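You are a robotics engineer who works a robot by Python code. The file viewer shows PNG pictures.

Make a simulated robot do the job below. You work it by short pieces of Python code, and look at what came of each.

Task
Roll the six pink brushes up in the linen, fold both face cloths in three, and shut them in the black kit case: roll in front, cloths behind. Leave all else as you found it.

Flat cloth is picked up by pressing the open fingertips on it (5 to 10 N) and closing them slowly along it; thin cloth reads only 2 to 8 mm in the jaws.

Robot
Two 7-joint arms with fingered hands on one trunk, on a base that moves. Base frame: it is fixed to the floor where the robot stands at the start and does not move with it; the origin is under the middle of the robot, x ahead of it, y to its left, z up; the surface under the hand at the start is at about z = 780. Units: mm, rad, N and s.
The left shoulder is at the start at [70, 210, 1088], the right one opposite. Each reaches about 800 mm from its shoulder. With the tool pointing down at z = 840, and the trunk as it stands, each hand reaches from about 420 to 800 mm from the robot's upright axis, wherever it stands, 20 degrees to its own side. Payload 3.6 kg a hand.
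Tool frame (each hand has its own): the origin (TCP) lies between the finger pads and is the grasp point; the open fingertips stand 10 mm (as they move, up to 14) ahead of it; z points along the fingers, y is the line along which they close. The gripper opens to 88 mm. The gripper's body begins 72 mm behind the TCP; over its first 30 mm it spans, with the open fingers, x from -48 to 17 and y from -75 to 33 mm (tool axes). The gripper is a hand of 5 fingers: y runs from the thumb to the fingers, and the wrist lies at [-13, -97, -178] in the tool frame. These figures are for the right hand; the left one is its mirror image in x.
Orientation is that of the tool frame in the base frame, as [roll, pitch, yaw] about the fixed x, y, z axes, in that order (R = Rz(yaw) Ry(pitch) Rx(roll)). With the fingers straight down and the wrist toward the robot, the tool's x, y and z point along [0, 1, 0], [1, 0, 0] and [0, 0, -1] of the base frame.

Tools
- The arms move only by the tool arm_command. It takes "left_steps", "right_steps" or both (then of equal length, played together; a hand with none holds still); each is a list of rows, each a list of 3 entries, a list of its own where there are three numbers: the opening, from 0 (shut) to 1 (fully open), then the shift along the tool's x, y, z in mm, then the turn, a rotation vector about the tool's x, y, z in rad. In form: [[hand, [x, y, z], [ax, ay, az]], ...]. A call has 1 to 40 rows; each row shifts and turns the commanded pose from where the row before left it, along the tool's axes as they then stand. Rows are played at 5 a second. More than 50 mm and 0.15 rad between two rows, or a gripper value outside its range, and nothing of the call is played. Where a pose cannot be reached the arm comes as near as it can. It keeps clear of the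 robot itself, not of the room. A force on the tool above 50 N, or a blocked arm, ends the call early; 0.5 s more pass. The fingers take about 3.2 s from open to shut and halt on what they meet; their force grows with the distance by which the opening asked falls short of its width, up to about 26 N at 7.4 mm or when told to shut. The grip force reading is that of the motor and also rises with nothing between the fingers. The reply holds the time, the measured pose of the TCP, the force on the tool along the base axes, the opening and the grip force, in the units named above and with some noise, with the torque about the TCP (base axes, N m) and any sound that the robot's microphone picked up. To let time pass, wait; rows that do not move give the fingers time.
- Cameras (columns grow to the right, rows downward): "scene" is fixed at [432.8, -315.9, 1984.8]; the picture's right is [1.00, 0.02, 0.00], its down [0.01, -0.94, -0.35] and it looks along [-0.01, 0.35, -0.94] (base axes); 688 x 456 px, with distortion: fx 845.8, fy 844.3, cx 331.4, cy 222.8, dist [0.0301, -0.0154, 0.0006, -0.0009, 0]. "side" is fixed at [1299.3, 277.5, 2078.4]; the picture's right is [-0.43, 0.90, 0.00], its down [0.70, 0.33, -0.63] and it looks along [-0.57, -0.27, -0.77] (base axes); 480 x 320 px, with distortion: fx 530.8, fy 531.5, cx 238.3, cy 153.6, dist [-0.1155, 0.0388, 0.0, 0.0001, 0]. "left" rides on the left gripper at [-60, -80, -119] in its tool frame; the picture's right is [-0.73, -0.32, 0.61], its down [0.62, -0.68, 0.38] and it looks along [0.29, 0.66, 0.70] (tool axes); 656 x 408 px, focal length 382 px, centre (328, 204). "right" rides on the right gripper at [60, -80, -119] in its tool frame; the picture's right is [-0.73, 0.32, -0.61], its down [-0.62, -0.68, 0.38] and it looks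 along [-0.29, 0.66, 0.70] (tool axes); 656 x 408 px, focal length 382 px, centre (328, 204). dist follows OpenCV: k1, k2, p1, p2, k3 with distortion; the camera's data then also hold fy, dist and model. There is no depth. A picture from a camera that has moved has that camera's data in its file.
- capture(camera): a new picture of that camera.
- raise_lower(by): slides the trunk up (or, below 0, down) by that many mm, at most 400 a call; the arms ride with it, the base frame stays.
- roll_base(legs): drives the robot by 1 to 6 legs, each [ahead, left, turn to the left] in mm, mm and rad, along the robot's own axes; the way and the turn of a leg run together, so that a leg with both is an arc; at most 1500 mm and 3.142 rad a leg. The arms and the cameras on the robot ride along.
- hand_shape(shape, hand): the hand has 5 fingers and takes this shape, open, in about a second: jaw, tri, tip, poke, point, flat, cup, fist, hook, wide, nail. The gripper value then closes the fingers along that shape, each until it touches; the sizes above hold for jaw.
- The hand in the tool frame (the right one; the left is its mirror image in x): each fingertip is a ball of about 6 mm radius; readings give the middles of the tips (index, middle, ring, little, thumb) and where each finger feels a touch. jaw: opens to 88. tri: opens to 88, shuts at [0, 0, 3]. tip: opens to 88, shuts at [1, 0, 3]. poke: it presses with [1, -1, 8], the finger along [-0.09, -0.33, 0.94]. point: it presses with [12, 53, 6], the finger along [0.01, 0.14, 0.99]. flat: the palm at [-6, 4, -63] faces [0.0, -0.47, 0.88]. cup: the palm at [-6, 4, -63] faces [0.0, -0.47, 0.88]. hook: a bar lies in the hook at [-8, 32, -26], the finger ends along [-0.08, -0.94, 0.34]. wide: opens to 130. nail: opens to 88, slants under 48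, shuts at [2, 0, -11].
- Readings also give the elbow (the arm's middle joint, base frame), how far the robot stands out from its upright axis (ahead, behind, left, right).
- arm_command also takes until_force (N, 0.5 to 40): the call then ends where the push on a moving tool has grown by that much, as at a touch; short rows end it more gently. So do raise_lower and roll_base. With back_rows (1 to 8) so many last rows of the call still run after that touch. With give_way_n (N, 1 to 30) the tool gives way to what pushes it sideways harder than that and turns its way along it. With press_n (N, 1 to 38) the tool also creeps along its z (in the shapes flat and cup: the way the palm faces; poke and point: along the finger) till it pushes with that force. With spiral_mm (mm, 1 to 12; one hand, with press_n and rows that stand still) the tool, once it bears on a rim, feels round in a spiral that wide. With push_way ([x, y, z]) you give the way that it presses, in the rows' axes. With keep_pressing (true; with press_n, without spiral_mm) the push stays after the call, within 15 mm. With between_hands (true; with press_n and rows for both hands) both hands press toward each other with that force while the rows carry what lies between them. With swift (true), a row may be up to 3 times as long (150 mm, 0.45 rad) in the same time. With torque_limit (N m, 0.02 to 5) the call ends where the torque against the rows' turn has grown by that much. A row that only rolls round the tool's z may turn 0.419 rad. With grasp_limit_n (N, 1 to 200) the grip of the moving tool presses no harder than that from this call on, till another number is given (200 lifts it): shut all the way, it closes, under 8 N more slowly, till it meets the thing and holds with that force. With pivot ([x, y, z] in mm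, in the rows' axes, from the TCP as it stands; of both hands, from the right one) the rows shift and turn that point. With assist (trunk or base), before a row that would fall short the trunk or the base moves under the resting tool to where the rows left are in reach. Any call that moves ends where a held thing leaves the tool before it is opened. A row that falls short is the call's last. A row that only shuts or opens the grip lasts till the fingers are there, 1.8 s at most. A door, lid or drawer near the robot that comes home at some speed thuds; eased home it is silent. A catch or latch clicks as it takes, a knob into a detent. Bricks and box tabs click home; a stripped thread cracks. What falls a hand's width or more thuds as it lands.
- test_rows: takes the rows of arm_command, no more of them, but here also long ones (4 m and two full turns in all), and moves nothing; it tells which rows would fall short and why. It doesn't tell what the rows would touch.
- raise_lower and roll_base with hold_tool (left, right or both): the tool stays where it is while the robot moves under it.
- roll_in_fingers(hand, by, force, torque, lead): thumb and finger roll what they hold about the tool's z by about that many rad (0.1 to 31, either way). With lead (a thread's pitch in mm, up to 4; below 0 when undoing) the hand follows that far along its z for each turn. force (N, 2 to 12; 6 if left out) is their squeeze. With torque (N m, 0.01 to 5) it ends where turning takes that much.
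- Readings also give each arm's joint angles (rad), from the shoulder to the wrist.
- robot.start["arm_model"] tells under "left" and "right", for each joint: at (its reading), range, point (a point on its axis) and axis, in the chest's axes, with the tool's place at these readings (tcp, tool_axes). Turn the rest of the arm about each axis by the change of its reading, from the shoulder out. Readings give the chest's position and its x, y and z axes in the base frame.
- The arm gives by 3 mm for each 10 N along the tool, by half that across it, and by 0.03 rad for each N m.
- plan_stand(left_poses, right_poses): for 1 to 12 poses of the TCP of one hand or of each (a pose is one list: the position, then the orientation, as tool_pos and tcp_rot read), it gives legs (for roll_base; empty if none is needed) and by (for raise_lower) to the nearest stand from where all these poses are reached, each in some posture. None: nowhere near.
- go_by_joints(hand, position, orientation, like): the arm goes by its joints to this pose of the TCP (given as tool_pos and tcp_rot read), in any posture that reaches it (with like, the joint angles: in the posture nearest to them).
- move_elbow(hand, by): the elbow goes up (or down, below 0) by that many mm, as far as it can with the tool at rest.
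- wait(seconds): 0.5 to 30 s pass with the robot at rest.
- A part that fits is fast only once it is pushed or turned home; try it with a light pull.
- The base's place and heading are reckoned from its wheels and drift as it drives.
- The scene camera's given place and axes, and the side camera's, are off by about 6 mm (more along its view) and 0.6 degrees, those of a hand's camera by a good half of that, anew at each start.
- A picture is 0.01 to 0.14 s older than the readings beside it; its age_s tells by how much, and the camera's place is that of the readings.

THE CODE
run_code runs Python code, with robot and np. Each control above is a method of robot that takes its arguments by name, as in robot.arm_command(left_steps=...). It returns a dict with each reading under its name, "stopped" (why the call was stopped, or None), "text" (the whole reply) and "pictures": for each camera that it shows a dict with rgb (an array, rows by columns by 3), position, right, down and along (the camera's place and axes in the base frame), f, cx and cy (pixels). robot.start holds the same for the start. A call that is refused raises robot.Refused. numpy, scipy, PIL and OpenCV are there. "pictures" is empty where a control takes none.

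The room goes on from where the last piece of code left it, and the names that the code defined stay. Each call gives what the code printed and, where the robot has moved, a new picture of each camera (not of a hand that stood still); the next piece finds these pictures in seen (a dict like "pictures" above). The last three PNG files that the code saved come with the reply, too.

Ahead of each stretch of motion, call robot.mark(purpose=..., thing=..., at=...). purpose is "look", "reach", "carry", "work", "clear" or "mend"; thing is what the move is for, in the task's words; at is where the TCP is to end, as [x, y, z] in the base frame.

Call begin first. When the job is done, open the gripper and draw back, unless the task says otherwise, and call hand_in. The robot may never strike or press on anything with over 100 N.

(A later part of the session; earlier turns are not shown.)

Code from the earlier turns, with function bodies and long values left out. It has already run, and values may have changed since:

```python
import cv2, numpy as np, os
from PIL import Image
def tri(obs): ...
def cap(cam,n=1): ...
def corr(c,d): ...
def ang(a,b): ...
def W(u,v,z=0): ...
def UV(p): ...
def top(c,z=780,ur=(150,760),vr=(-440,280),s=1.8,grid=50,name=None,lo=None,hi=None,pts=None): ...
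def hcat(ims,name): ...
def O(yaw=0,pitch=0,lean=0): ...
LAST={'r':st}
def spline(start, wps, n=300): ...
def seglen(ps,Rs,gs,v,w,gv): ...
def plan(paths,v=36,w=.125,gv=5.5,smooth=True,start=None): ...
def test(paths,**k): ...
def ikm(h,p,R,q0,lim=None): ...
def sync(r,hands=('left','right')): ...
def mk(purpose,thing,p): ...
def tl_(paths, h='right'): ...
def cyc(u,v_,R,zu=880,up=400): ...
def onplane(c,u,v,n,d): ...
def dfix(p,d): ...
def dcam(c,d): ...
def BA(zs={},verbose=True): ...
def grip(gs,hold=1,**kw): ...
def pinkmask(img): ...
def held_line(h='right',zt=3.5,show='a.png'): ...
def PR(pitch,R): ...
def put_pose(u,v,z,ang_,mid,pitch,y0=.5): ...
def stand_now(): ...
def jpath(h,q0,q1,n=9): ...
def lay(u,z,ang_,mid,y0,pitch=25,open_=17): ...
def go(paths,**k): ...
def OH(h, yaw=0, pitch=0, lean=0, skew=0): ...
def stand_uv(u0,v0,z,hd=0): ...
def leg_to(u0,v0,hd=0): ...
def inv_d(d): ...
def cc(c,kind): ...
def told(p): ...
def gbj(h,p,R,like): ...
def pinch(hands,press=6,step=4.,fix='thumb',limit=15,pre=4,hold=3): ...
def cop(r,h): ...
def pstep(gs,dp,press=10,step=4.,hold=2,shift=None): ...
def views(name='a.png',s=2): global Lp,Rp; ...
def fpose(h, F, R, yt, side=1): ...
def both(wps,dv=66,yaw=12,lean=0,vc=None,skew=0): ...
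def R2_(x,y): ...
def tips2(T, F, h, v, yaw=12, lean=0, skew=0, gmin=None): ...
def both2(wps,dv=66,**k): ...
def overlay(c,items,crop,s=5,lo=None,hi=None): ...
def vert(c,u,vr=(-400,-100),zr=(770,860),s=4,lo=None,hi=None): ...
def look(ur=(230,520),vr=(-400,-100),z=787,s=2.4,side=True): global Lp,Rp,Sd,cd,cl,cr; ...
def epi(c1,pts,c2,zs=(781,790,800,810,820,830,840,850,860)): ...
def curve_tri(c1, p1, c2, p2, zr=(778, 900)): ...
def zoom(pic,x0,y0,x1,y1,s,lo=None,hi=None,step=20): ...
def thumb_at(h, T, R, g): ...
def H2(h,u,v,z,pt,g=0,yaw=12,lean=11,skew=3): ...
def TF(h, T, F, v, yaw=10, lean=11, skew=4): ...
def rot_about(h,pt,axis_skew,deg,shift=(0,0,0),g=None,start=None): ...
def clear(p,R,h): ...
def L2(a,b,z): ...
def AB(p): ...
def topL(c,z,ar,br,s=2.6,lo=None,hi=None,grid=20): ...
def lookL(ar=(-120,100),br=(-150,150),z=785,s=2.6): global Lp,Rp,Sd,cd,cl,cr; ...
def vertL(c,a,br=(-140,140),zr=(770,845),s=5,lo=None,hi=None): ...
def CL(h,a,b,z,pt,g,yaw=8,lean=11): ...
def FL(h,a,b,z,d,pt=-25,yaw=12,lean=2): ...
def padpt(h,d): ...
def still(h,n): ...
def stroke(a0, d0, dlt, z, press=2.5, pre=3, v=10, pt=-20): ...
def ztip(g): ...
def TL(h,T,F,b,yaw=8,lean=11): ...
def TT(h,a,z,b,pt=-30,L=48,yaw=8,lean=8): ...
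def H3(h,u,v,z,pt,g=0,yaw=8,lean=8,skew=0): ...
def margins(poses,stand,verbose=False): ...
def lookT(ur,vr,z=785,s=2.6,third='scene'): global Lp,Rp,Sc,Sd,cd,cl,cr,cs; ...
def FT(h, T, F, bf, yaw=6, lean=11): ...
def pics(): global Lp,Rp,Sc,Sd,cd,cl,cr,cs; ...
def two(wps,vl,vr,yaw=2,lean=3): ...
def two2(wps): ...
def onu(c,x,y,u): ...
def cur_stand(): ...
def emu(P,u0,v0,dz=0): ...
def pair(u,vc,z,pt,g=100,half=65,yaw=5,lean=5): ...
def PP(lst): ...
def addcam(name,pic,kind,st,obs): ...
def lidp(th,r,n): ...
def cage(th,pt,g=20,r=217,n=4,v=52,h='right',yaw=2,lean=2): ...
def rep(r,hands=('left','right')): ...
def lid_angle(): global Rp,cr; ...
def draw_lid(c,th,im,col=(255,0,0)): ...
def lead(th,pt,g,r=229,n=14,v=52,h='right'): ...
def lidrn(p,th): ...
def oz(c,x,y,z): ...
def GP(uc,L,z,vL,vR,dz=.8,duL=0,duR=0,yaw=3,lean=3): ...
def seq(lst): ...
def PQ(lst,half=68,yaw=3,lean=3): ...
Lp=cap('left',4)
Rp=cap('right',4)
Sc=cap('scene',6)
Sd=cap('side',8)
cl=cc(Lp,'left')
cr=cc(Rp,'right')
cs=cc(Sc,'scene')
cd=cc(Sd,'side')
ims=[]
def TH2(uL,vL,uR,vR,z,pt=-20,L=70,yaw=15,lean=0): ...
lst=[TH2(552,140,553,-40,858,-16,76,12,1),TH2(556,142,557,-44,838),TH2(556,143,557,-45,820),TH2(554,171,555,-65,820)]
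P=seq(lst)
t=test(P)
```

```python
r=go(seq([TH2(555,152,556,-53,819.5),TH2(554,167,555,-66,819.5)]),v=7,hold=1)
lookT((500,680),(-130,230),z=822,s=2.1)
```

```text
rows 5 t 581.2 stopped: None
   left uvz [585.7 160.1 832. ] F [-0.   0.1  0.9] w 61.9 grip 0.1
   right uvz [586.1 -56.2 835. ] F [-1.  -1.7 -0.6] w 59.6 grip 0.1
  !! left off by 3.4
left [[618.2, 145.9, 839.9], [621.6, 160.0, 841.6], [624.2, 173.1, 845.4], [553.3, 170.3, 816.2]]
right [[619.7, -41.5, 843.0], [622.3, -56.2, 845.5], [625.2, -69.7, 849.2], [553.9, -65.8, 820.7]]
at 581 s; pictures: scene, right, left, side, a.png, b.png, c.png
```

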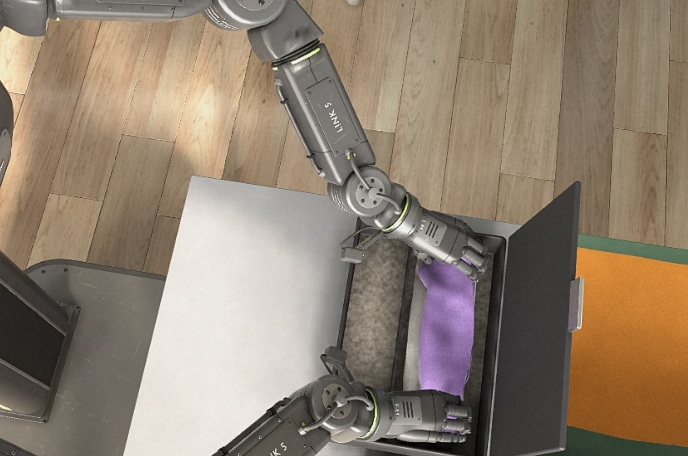

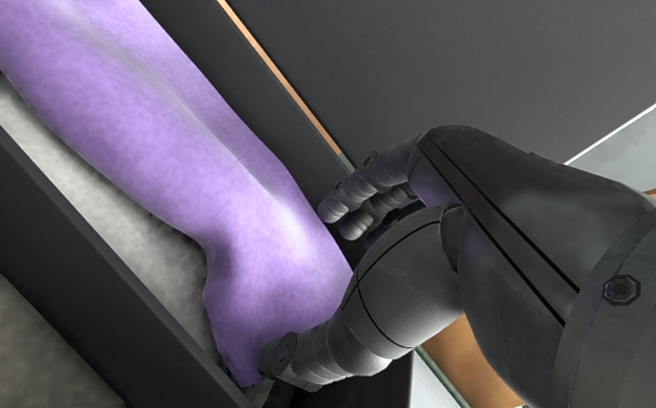

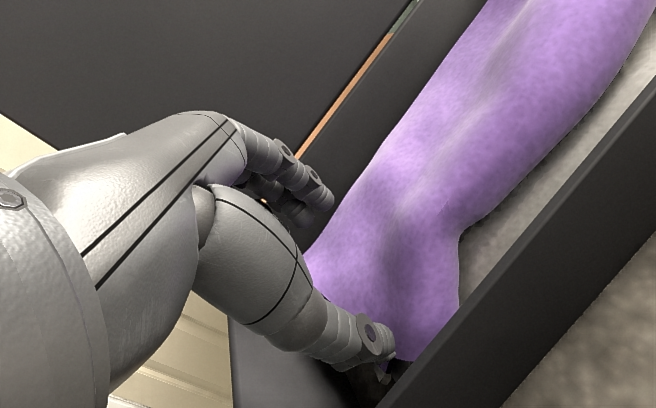

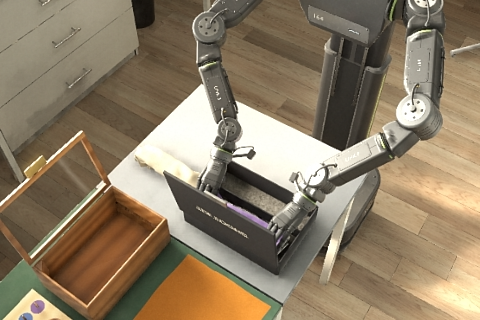

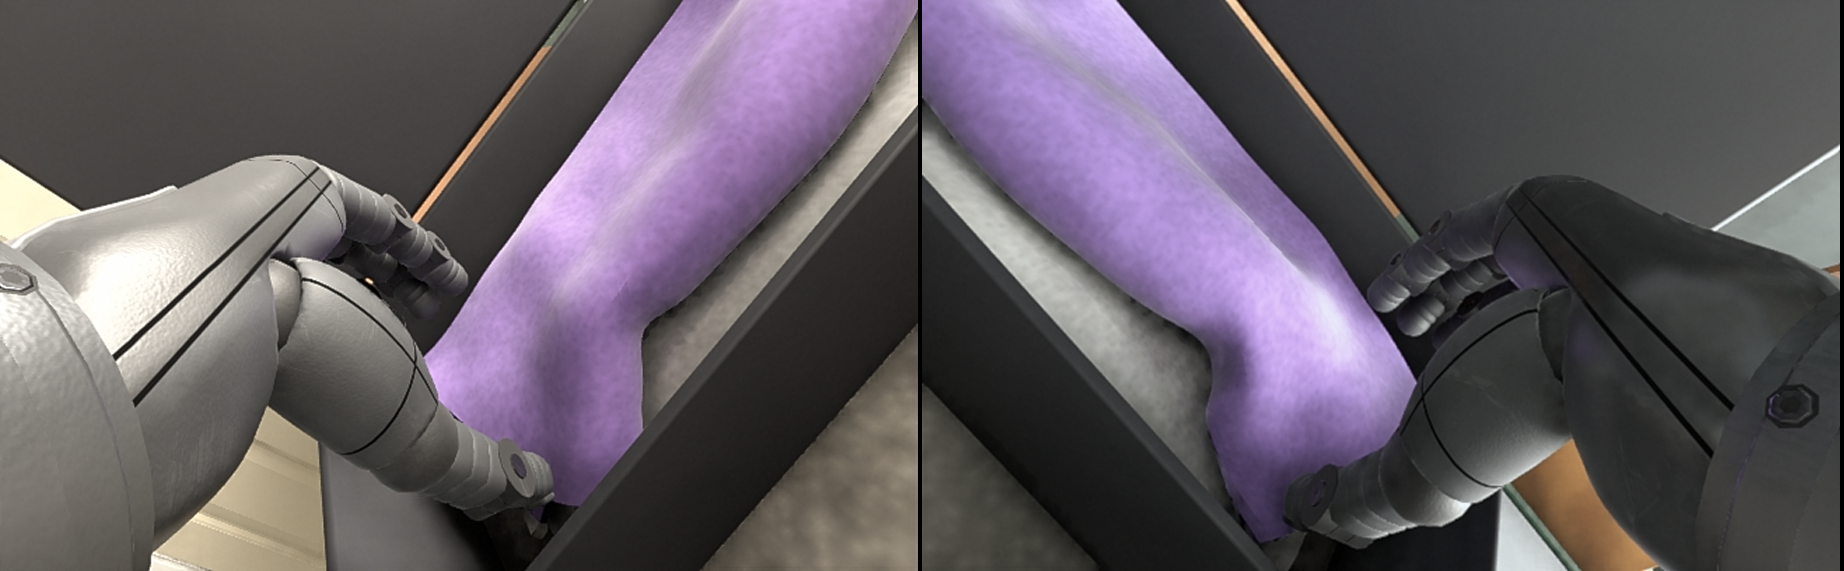

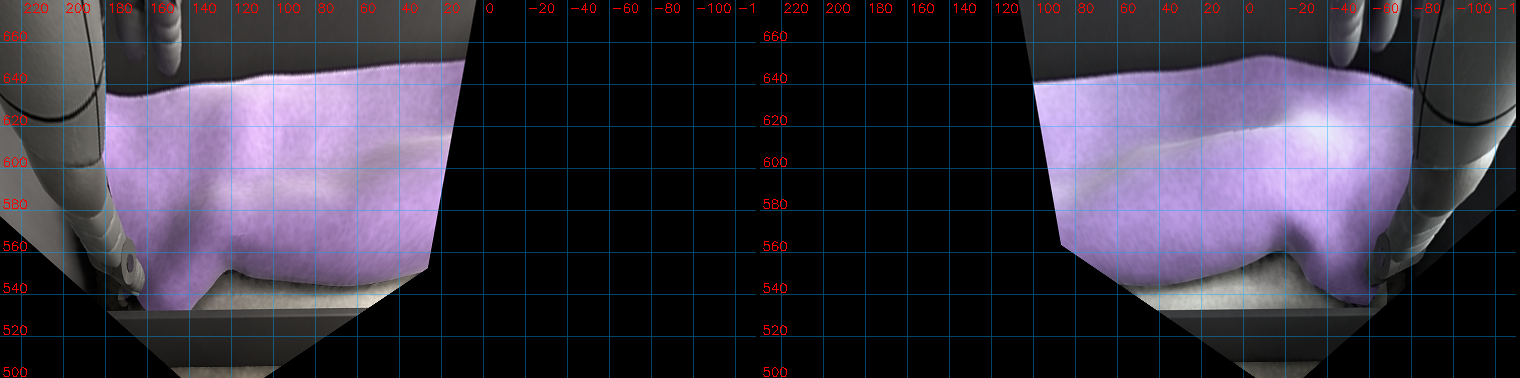

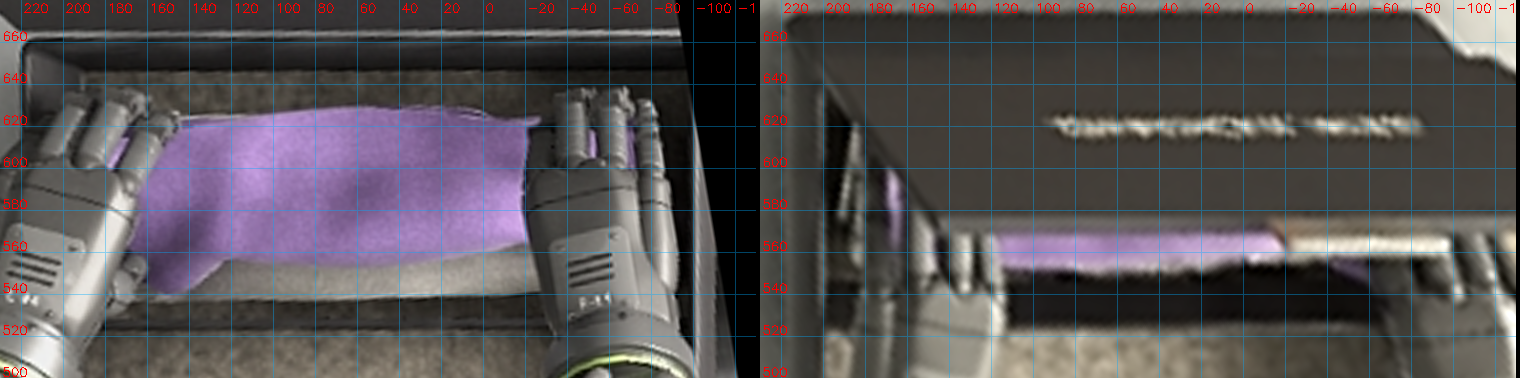

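```python
def SM(u,half,z,pt=-6,g=6,yaw=10,lean=5,vc=51): return H3('left',u,vc+half-2,z+2,pt,g,yaw,lean),H3('right',u,vc-half,z,pt,g,yaw,lean)
lst=[TH2(555,165,556,-63,842,L=66),SM(592,80,868,-12,30,12,3),SM(594,52,858)]
P=seq(lst);t=test(seq(lst+[SM(594,52,820),SM(594,100,820)]));print(t[:200])
r=go(P,v=[12,20,16],gv=7)
lookT((500,680),(-130,230),z=826,s=2.1)
```

```text
every row is in reach
left fingertips at the last pose, as now bent (base frame): [[642.0, 47.0, 820.0], [647.0, 61.0, 820.0], [651.0, 74.0, 821.0], [655.0, 86.0, 832.0], [575.0, 75.0, 813.0]]
right f
rows 10 t 584.0 stopped: None
   left uvz [594.7 103.3 858.3] F [0.1 0.2 0.1] w 8.7 grip 9.0
   right uvz [594.   -0.6 858.7] F [-0.8 -1.5 -0.4] w 6.4 grip 0.1
left [[602.8, 97.3, 857.4], [605.4, 110.4, 855.0], [608.3, 123.4, 856.9], [585.6, 104.8, 855.0]]
right [[601.8, 7.0, 856.0], [604.4, -8.2, 856.0], [607.1, -21.8, 857.8], [585.3, -2.6, 855.8]]
at 584 s; pictures: scene, right, left, side, a.png, b.png, c.png
```

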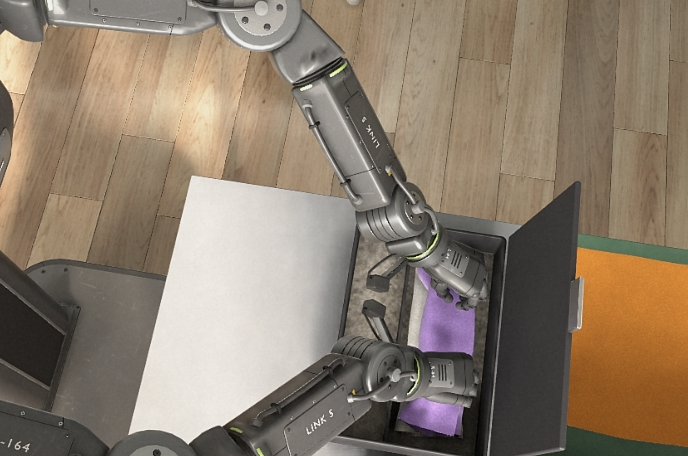

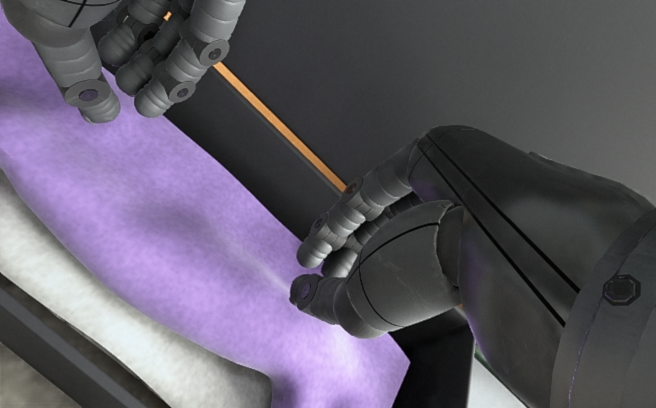

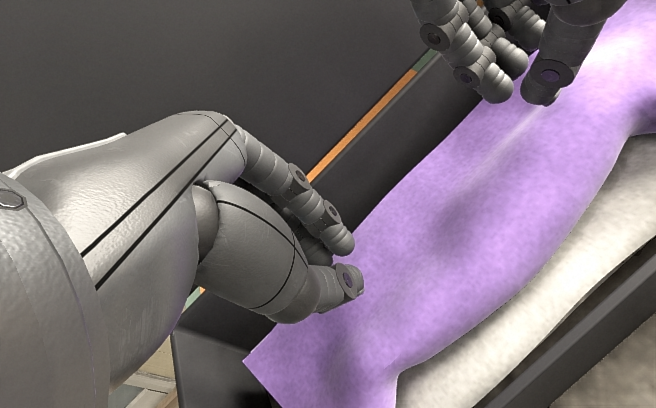

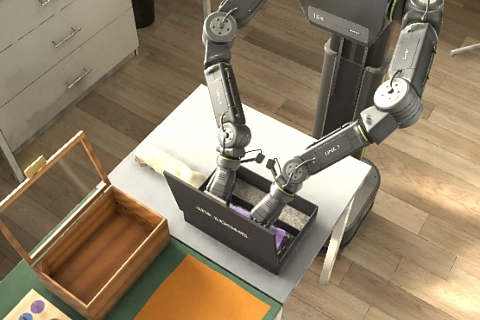

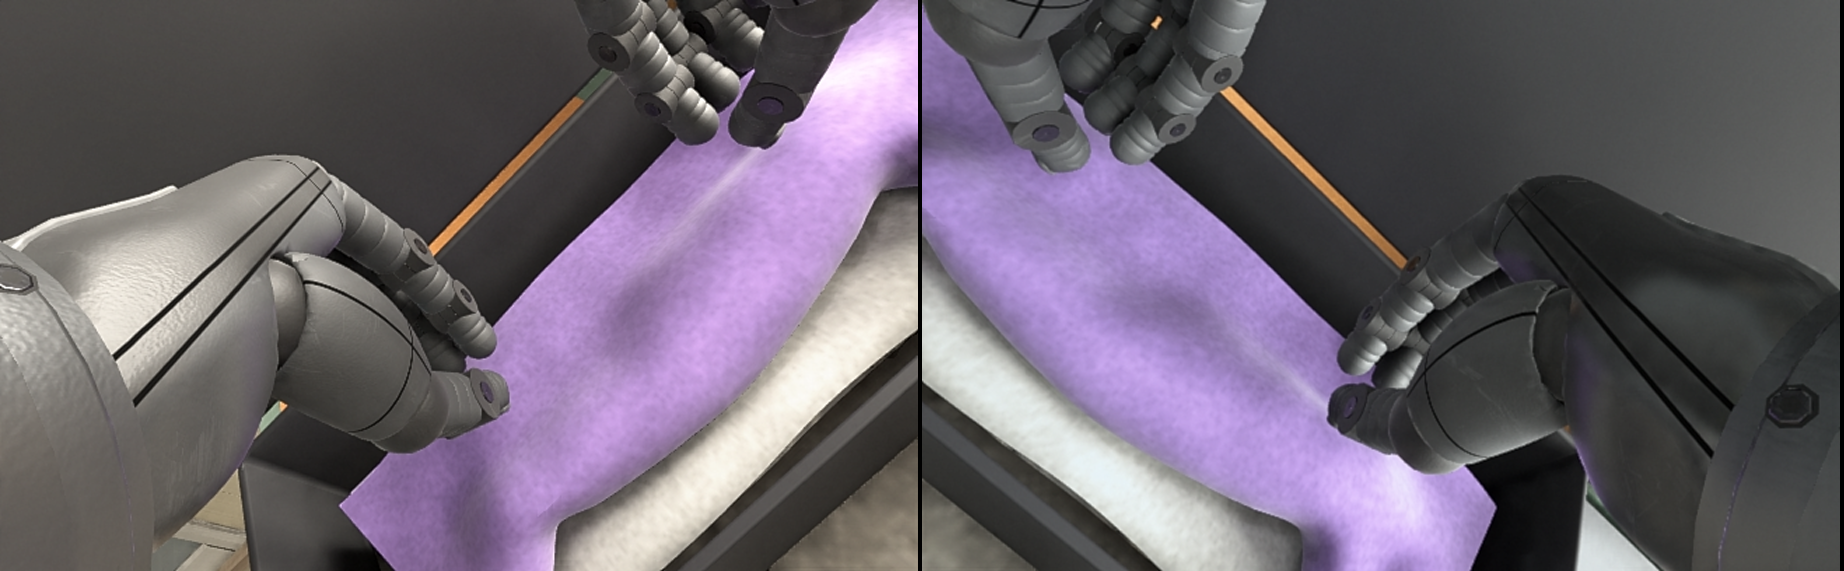

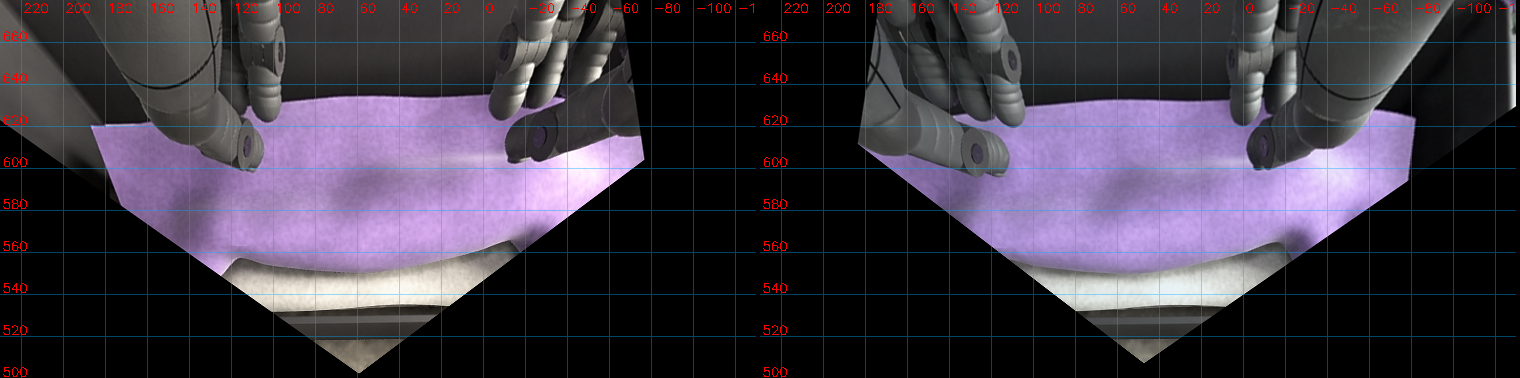

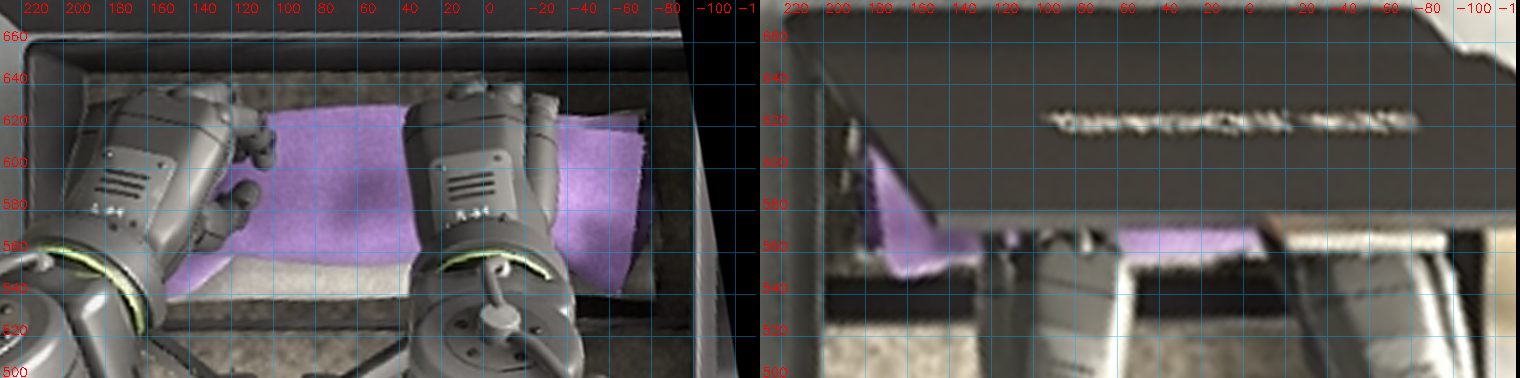

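```python
r=go(seq([SM(588,53,840),SM(587,55,823)]),v=[12,8],until_force=5)
print(r['stopped'])
r=go(seq([SM(585,72,823),SM(582,94,823)]),v=10,until_force=7)
lookT((500,680),(-130,230),z=820,s=2.1)
```

```text
rows 4 t 586.0 stopped: None
   left uvz [587.1 105.8 824.5] F [ 0.4 -0.9  3.1] w 5.3 grip 0.1
   right uvz [586.4  -3.6 823.9] F [-1.1 -0.1  1. ] w 6.7 grip 0.0
None
rows 4 t 588.3 stopped: None
   left uvz [582.2 145.3 823.7] F [-0.1 -1.3  0.8] w 6.2 grip 0.1
   right uvz [581.6 -42.4 823.8] F [-0.6  0.7  1.8] w 7.8 grip 0.0
left [[589.8, 138.9, 822.0], [592.9, 152.3, 820.4], [595.1, 166.5, 823.0], [572.7, 147.9, 820.9]]
right [[589.2, -36.2, 822.7], [592.4, -49.7, 820.9], [594.7, -63.6, 822.9], [572.2, -44.9, 820.3]]
at 588 s; pictures: scene, right, left, side, a.png, b.png, c.png
```

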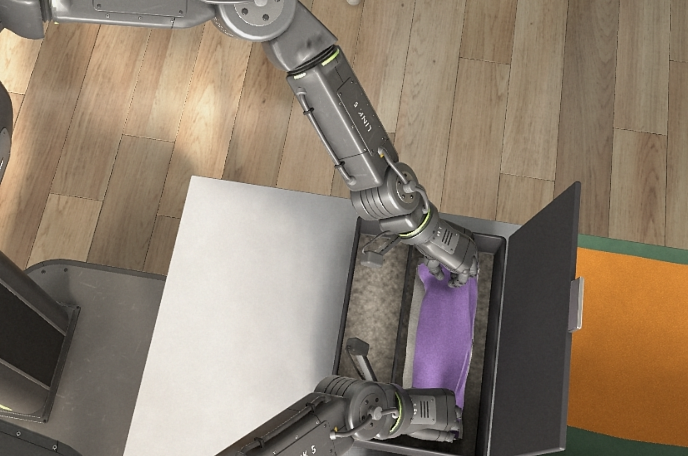

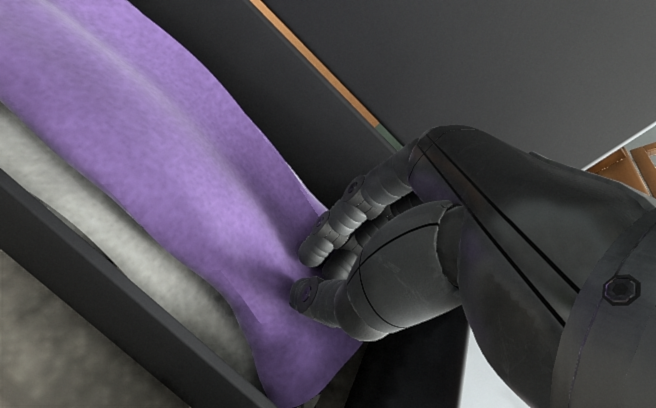

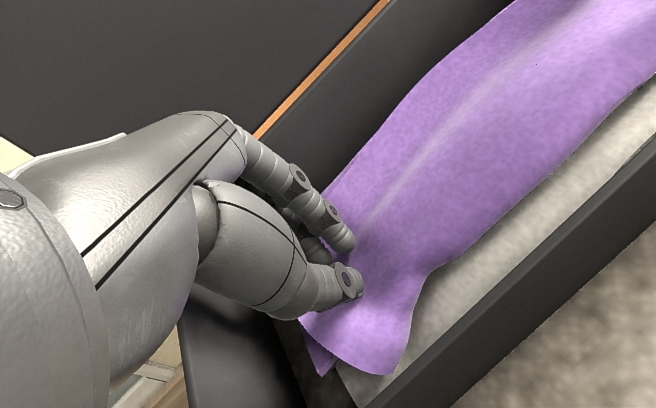

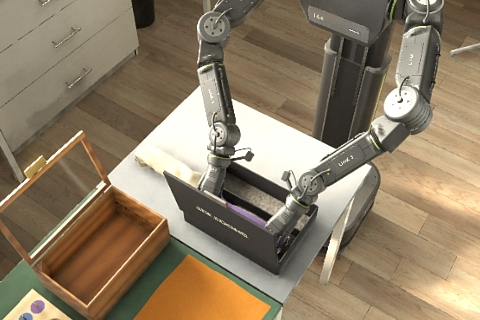

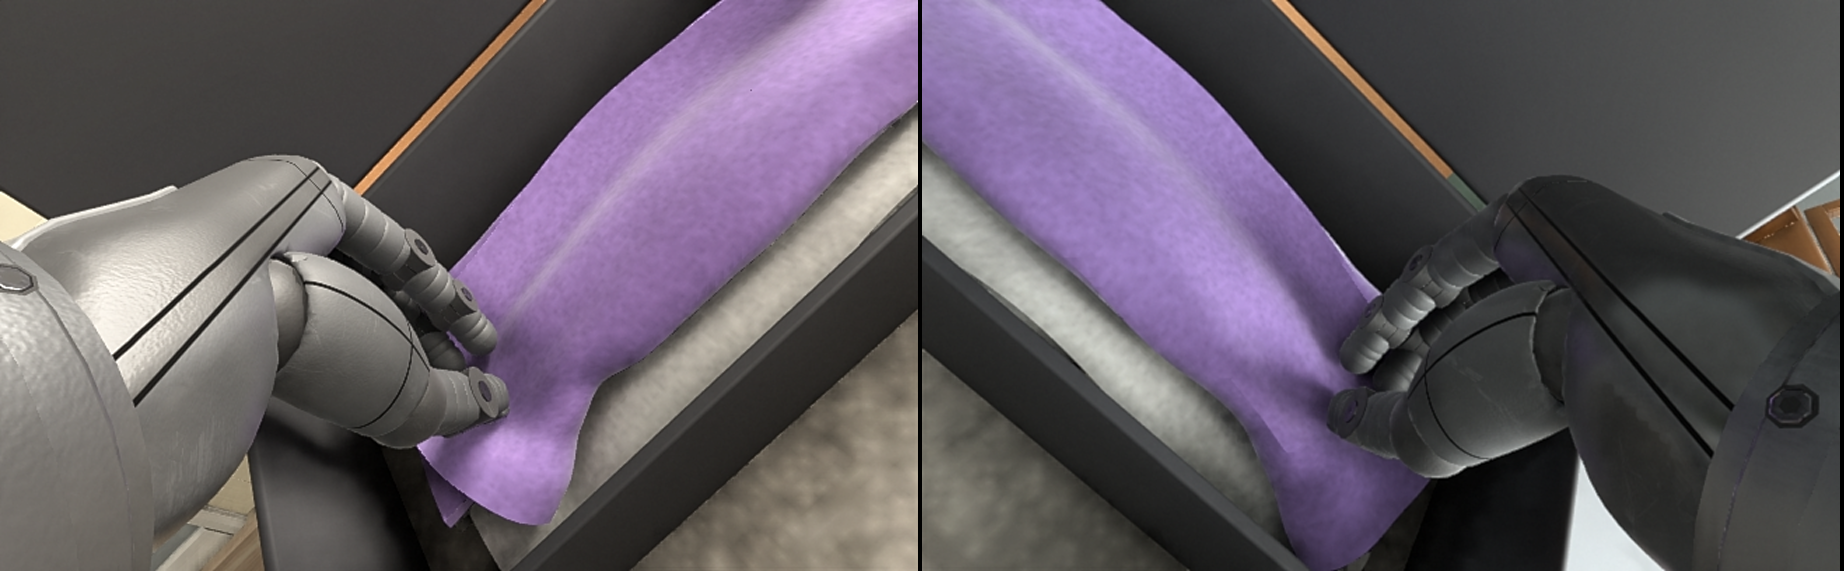

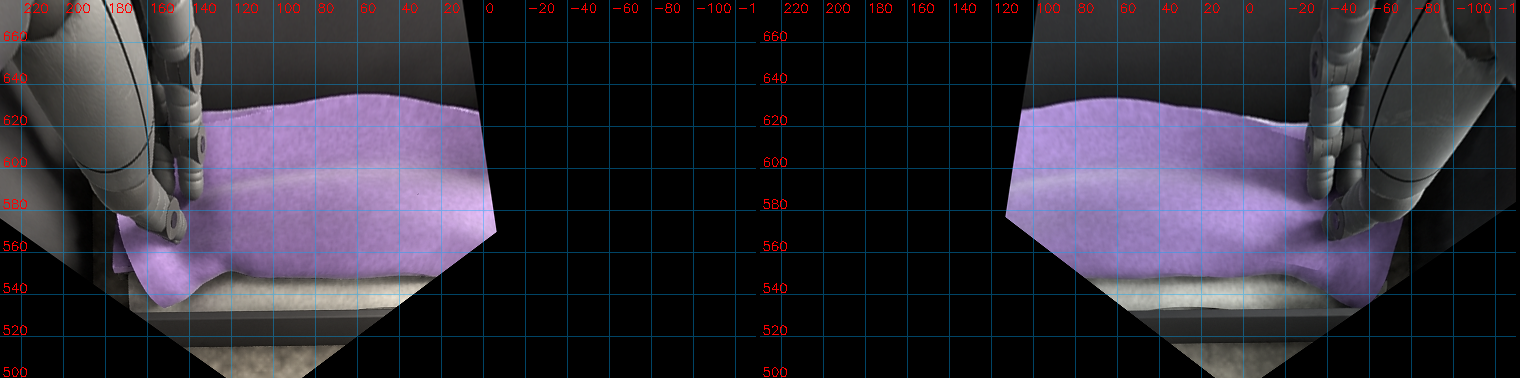

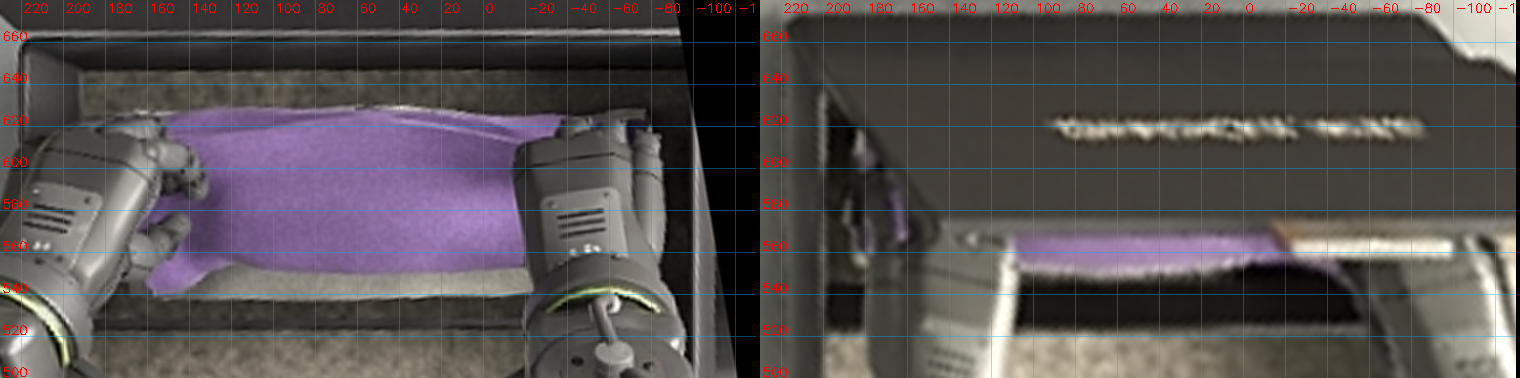

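```python
qL=np.array(LAST['r']['left_joint angles']);qR=np.array(LAST['r']['right_joint angles'])
for v0 in(-70,-100,-130):
  for u0 in(-70,-95):
    st=stand_uv(u0,v0,1250)
    a=margins({'left':[(540,-50,900,-3,8,8),(540,-210,792,0,8,8),(540,-210,900,0,8,8),(440,0,900,0,8,8),(487,95,810,15,8,8),(487,95,810,0,8,8)],'right':[(540,-150,900,-3,8,8),(540,-302,792,0,8,8),(540,-302,900,0,8,8),(440,-92,900,0,8,8),(487,3,810,15,8,8),(487,3,810,0,8,8)]},st)
    b=margins({'left':[(600,52,1080,-28,2,2),(708,52,1060,-30,2,2),(550,52,1040,-40,2,2),(440,52,855,-45,2,2)]},st)
    print(v0,u0,a.round(2),b.round(2))
```

```text
-70 -70 [ 0.63 -0.1   0.25  0.51  0.73  0.8   0.68  0.96  0.8   0.48  0.42  0.5 ] [0.5  0.78 0.4  0.75]
-70 -95 [ 0.67 -0.27  0.15  0.56  0.73  0.83  0.71  0.84  0.82  0.52  0.33  0.46] [0.56 0.67 0.45 0.79]
-100 -70 [0.65 0.12 0.37 0.54 0.74 0.84 0.65 0.93 0.78 0.47 0.31 0.41] [0.54 0.81 0.47 0.55]
-100 -95 [ 0.69 -0.14  0.29  0.58  0.75  0.87  0.69  0.87  0.8   0.51  0.18  0.35] [0.6  0.73 0.45 0.55]
-130 -70 [0.68 0.3  0.46 0.58 0.76 0.88 0.63 0.9  0.75 0.46 0.17 0.3 ] [0.59 0.85 0.54 0.72]
-130 -95 [ 0.71 -0.03  0.4   0.61  0.76  0.9   0.67  0.88  0.77  0.5  -0.06  0.23] [0.64 0.74 0.56 0.75]
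at 588 s; pictures: none, as the robot has not moved
```

```python
mk('clear','purple face cloth',W(545,100,905))
r=go(seq([SM(582,92,842),SM(572,72,880,-5,24,9,7),SM(545,50,905,-3,48,8,8)]),v=[12,22,26],gv=7)
Sc=cap('scene',4);cs=cc(Sc,'scene');pics();A_=np.array(Image.open('a.png'))
hcat([top(cl,822,(430,680),(-130,230),2.1,20),top(cr,822,(430,680),(-130,230),2.1,20)],'b.png')
Lp0,Rp0,cl0,cr0=Lp,Rp,cl,cr
leg=leg_to(-62,-125);print(leg)
mk('reach','linen roll',W(545,-40,905))
r=robot.roll_base(legs=[leg]);LAST['r']=r;rep(r);sync(r);print(cur_stand())
pics();hcat([A_,],'c.png')
```

```text
rows 8 t 591.2 stopped: None
   left uvz [545.3 102.2 905.8] F [ 0.3 -0.6  0. ] w 48.3 grip 0.1
   right uvz [544.2   1.  905.6] F [-0.4 -1.1 -0.5] w 46.5 grip 0.1
  !! left off by 3.4
[9.334462607384179, -137.74743308412621, 0.002137672084470632]
t 593.2 stopped: None
   left uvz [554.9 -28.3 905.8] F [ 0.1 -0.3 -0.6] w 48.1 grip 0.0
   right uvz [ 554.6 -129.1  905.6] F [-0.2 -1.6 -0.6] w 46.5 grip 0.1
(array([ -59.1 , -117.87]), 0.011862327915529353)
at 593 s; pictures: scene, right, left, side, b.png, a.png, c.png
```

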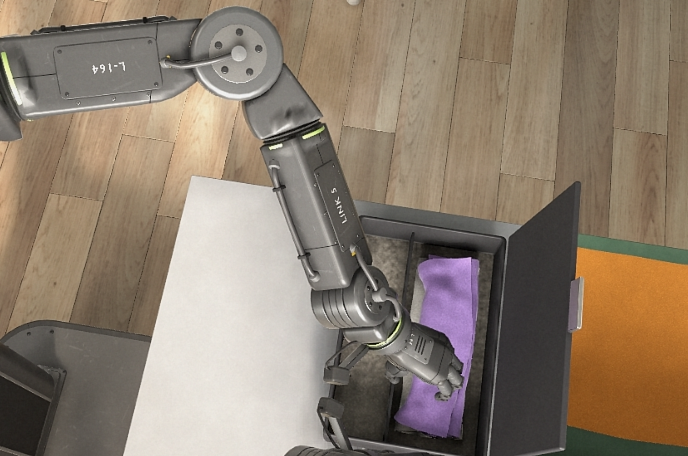

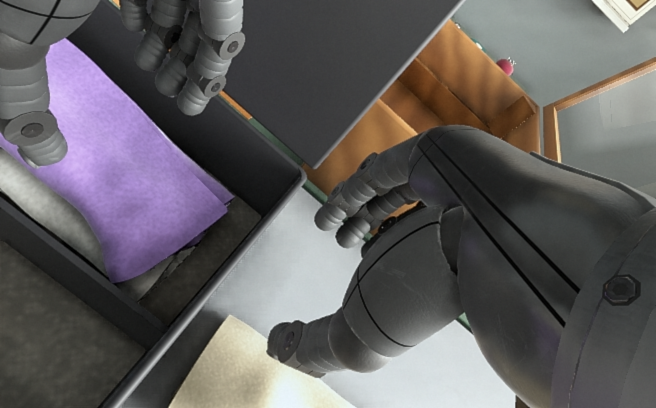

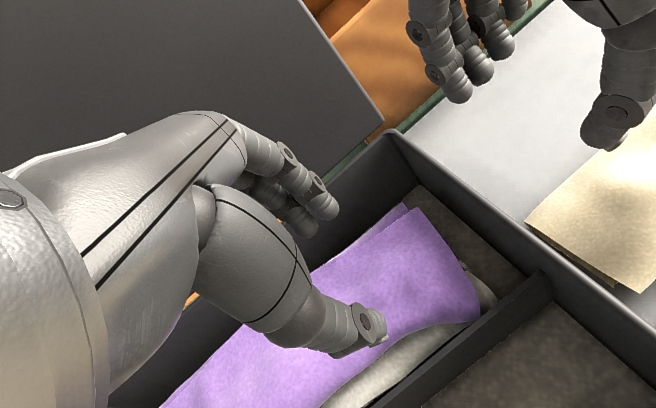

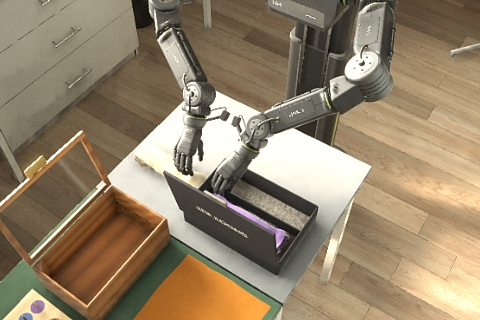

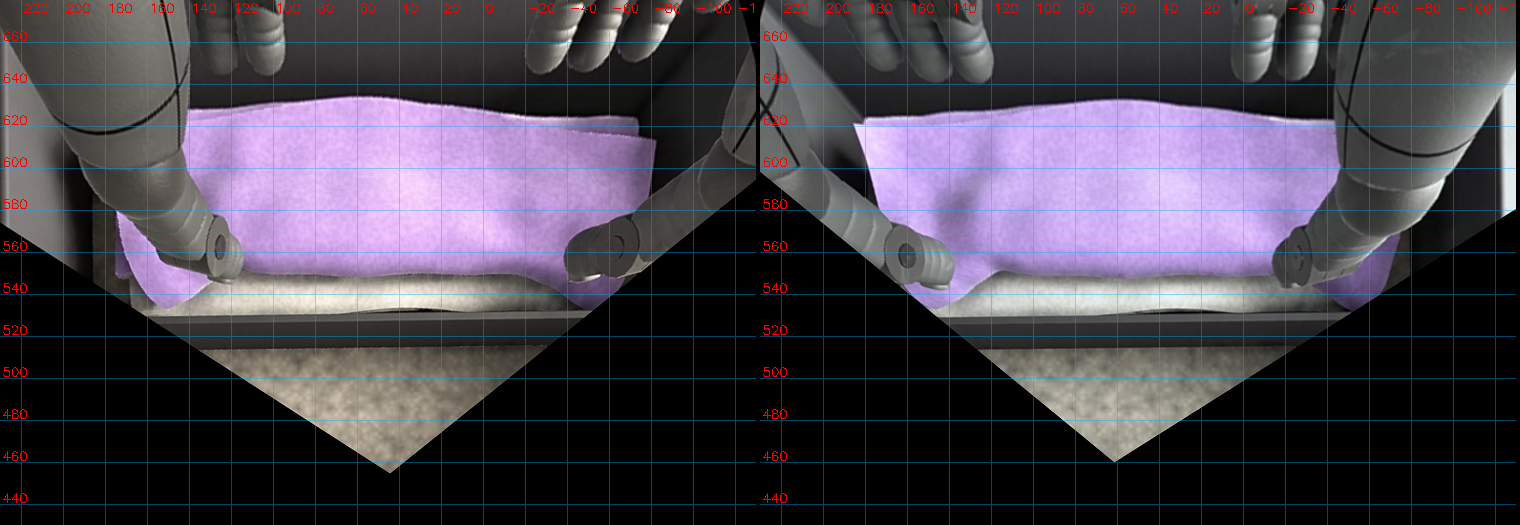

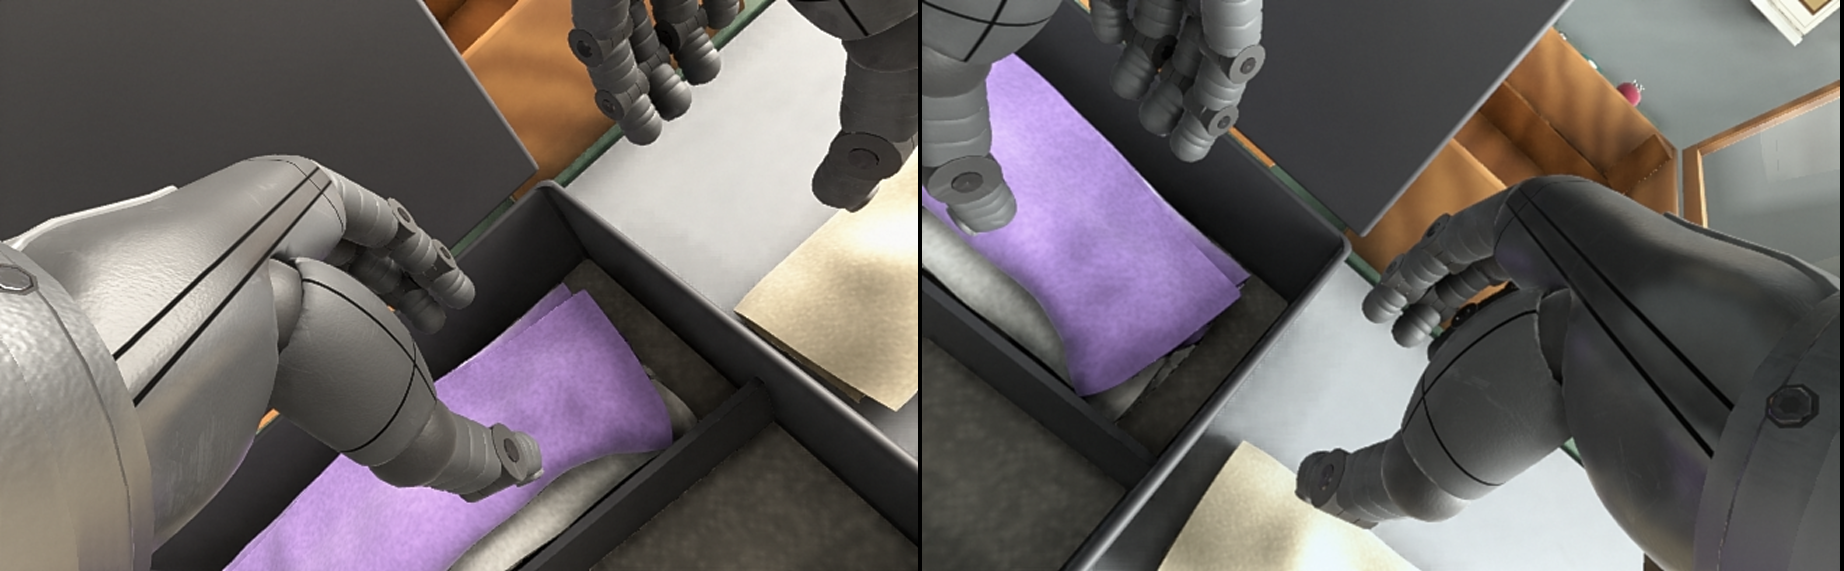

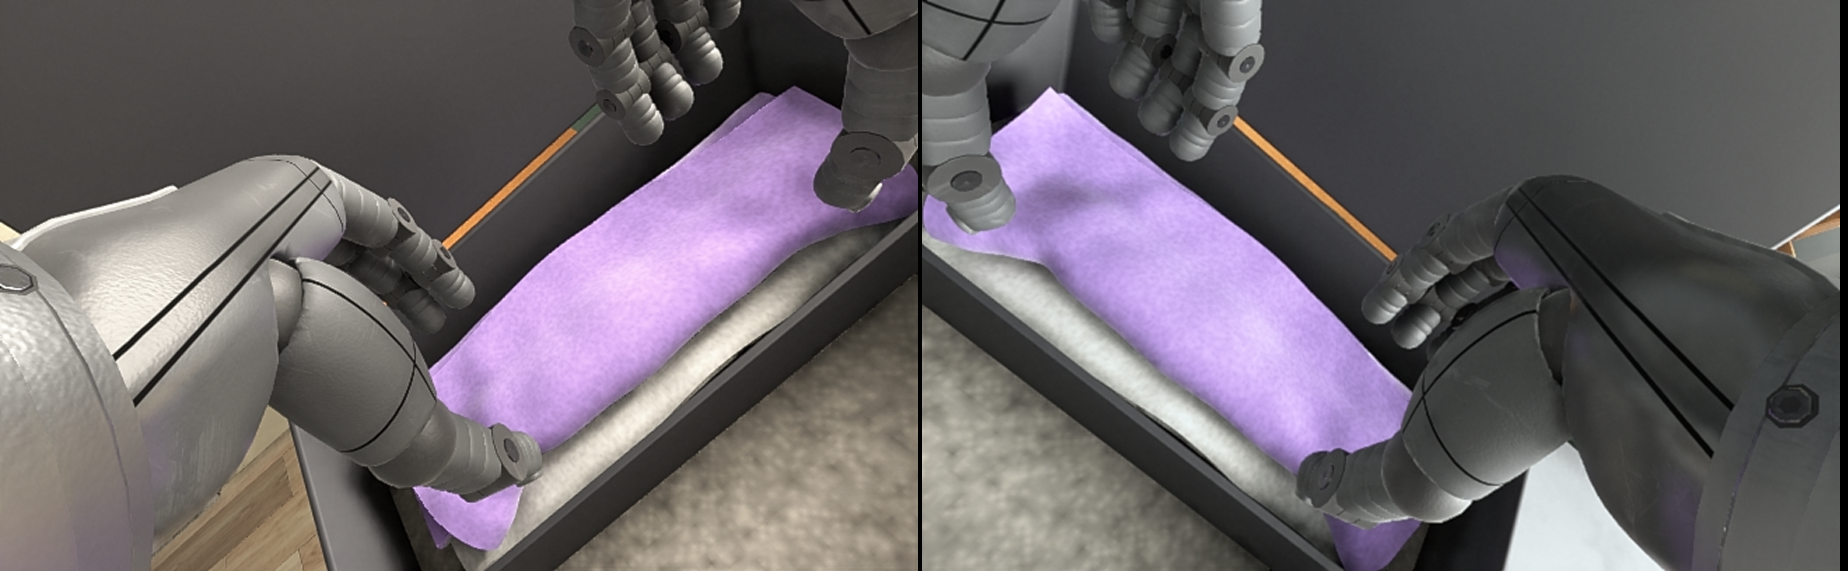

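```python
hcat([zoom(Lp,360,100,580,320,4,lo=0,hi=150),zoom(Rp,120,140,340,360,4,lo=0,hi=150)],'a.png')
hcat([zoom(Lp0,520,40,620,120,6,lo=0,hi=220,step=10),zoom(Sc,385,395,495,456,8,lo=0,hi=200,step=10)],'b.png')
```

```text
at 593 s; pictures: a.png, b.png
```

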